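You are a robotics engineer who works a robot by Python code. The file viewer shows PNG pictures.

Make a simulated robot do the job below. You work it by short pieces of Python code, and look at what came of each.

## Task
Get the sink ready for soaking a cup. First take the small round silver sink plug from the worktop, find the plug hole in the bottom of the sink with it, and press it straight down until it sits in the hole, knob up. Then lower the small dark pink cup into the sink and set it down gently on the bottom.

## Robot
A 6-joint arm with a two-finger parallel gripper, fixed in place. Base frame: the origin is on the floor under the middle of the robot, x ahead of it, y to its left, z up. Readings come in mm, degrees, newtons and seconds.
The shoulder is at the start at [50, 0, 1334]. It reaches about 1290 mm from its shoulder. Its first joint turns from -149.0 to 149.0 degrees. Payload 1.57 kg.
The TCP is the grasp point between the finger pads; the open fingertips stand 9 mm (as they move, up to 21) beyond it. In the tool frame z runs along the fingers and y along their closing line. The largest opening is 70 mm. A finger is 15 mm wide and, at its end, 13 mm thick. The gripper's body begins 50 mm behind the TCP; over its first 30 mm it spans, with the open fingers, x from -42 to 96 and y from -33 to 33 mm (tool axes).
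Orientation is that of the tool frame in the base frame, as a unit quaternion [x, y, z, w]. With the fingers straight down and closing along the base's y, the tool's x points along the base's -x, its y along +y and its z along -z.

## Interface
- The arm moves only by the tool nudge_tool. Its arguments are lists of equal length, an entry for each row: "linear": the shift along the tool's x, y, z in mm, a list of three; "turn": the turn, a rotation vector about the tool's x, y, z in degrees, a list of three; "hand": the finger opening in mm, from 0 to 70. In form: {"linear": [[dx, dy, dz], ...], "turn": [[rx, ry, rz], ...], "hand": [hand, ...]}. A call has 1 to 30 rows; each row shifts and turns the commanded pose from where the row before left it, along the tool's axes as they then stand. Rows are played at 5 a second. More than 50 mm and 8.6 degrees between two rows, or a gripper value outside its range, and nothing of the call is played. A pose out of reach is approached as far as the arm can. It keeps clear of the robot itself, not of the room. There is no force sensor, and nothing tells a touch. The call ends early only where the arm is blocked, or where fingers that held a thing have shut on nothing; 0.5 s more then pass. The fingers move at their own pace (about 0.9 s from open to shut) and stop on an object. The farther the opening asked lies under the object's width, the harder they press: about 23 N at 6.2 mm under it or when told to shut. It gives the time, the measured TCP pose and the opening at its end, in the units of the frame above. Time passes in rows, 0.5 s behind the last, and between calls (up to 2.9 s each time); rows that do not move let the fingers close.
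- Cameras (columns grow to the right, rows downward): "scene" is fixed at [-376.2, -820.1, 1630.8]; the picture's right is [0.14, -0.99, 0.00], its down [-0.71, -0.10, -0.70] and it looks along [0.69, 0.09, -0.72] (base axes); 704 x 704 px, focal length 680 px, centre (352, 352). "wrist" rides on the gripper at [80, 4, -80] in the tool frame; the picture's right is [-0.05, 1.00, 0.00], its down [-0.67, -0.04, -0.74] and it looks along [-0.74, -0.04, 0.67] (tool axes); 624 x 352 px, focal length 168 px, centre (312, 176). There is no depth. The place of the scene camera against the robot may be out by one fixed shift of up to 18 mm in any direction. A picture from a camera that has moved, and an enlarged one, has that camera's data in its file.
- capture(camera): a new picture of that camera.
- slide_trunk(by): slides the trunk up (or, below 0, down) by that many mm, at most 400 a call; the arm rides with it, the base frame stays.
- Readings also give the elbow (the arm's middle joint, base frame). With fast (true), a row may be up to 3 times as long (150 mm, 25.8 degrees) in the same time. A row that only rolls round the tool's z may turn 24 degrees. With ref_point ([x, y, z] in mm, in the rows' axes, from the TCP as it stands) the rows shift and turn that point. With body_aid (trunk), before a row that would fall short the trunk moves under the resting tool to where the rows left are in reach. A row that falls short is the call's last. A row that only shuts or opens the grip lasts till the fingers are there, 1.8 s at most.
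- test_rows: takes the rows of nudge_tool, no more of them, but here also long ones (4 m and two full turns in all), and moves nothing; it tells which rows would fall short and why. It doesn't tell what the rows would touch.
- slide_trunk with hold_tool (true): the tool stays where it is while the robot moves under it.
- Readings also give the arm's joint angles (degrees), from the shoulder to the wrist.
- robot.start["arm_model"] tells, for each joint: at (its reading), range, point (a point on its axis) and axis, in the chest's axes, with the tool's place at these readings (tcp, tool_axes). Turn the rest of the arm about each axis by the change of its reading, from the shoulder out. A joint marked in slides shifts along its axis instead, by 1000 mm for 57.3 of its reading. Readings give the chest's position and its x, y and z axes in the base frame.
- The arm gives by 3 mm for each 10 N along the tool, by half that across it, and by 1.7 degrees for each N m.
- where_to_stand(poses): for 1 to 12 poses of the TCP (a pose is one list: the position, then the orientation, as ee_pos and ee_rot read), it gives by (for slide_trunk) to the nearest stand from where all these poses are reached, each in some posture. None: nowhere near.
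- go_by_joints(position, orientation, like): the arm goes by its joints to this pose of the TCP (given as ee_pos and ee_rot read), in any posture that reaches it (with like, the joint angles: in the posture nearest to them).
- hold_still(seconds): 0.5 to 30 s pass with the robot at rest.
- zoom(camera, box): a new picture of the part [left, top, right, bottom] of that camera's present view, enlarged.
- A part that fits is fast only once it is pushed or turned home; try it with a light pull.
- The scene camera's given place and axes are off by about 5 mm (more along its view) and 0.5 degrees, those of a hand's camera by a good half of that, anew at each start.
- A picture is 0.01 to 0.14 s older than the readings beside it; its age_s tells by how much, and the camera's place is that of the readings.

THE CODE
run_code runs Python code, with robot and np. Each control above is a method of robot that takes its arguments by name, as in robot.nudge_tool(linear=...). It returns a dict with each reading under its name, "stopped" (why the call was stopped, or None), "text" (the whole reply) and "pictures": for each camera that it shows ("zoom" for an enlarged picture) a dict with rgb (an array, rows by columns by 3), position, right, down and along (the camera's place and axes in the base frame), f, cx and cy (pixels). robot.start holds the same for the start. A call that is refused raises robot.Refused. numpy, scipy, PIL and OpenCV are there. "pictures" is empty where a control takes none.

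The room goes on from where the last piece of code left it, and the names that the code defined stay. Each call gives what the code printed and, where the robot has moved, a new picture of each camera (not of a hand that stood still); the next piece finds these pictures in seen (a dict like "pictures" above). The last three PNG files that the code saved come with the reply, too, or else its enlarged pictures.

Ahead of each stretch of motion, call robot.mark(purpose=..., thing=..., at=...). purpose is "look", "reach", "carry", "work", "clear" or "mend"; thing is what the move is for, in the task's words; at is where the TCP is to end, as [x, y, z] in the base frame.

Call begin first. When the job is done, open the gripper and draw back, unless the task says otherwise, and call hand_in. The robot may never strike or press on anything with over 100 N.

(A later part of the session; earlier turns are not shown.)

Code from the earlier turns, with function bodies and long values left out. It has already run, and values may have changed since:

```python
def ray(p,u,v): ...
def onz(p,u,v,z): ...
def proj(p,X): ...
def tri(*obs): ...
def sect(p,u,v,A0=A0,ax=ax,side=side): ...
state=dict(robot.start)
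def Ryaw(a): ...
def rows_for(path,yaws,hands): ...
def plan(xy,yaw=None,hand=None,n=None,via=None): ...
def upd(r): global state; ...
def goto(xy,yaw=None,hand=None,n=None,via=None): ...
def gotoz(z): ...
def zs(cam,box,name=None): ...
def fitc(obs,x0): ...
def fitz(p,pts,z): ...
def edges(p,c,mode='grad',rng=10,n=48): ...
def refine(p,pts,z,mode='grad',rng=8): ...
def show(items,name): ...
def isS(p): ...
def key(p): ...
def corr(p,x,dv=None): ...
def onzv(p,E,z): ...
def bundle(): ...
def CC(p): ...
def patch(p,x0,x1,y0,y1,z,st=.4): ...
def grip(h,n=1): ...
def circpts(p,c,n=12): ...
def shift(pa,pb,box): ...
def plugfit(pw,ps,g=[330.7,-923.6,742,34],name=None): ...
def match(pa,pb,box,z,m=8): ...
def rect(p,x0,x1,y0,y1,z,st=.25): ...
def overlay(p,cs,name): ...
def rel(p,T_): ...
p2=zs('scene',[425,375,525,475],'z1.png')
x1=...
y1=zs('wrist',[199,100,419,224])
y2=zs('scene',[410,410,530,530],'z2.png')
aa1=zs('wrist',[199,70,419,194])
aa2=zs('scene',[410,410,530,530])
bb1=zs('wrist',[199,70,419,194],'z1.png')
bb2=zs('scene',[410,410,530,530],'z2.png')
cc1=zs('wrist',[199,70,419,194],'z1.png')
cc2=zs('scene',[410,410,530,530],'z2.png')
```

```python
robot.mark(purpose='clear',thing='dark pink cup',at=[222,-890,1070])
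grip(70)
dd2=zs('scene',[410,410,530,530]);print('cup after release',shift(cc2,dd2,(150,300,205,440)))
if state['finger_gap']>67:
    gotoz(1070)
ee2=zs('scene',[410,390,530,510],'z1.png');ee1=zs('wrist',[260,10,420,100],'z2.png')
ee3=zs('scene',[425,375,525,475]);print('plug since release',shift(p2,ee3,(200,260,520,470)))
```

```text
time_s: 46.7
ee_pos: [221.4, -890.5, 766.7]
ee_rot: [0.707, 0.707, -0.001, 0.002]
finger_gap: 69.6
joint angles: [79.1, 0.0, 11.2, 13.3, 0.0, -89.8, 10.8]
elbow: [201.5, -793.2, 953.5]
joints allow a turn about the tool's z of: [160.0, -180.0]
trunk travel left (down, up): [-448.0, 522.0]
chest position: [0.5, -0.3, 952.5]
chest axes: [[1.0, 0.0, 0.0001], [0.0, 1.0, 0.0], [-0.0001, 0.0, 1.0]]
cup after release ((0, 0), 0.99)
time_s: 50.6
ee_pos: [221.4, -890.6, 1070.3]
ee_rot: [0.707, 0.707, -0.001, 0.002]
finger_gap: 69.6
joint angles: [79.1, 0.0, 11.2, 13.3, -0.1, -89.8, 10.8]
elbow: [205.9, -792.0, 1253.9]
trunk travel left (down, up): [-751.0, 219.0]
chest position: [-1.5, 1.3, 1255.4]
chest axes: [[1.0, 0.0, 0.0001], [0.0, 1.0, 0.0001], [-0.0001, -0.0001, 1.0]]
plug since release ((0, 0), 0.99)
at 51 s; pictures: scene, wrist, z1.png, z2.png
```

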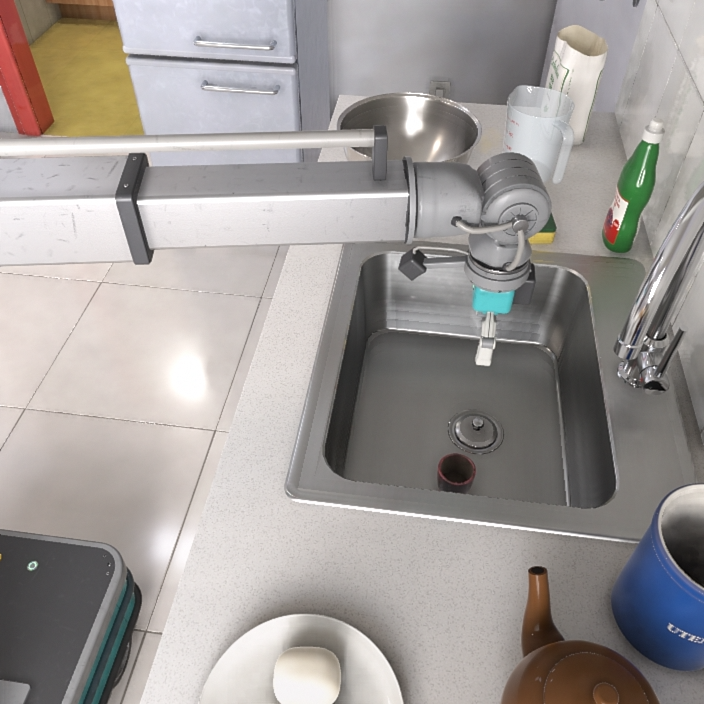

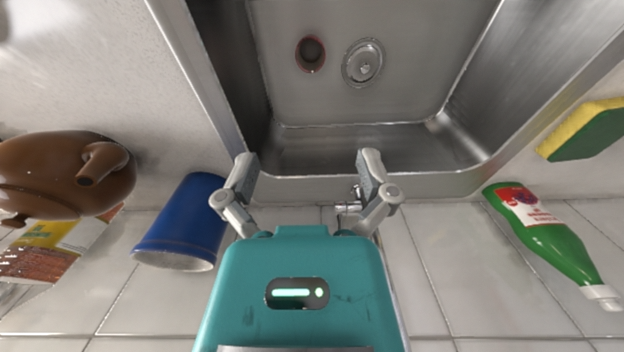

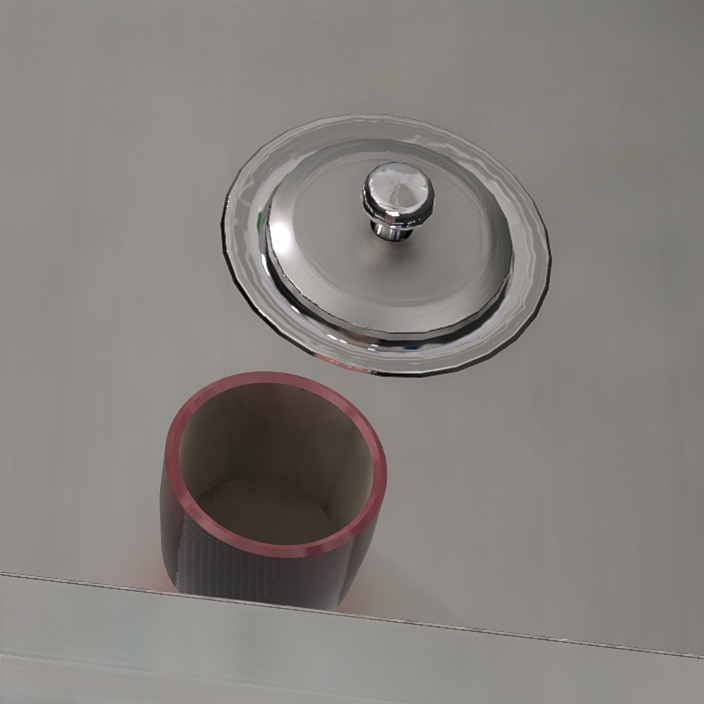

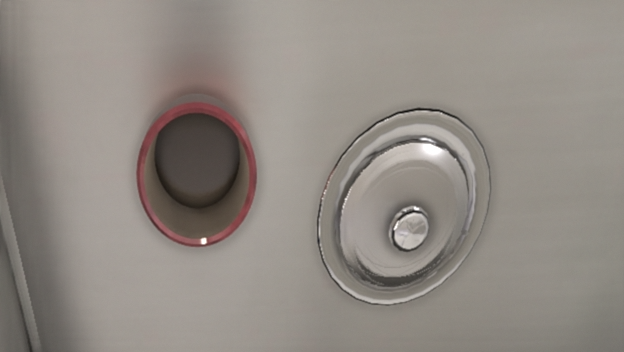

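Request:
hand_in()

```text
Handed in.
```

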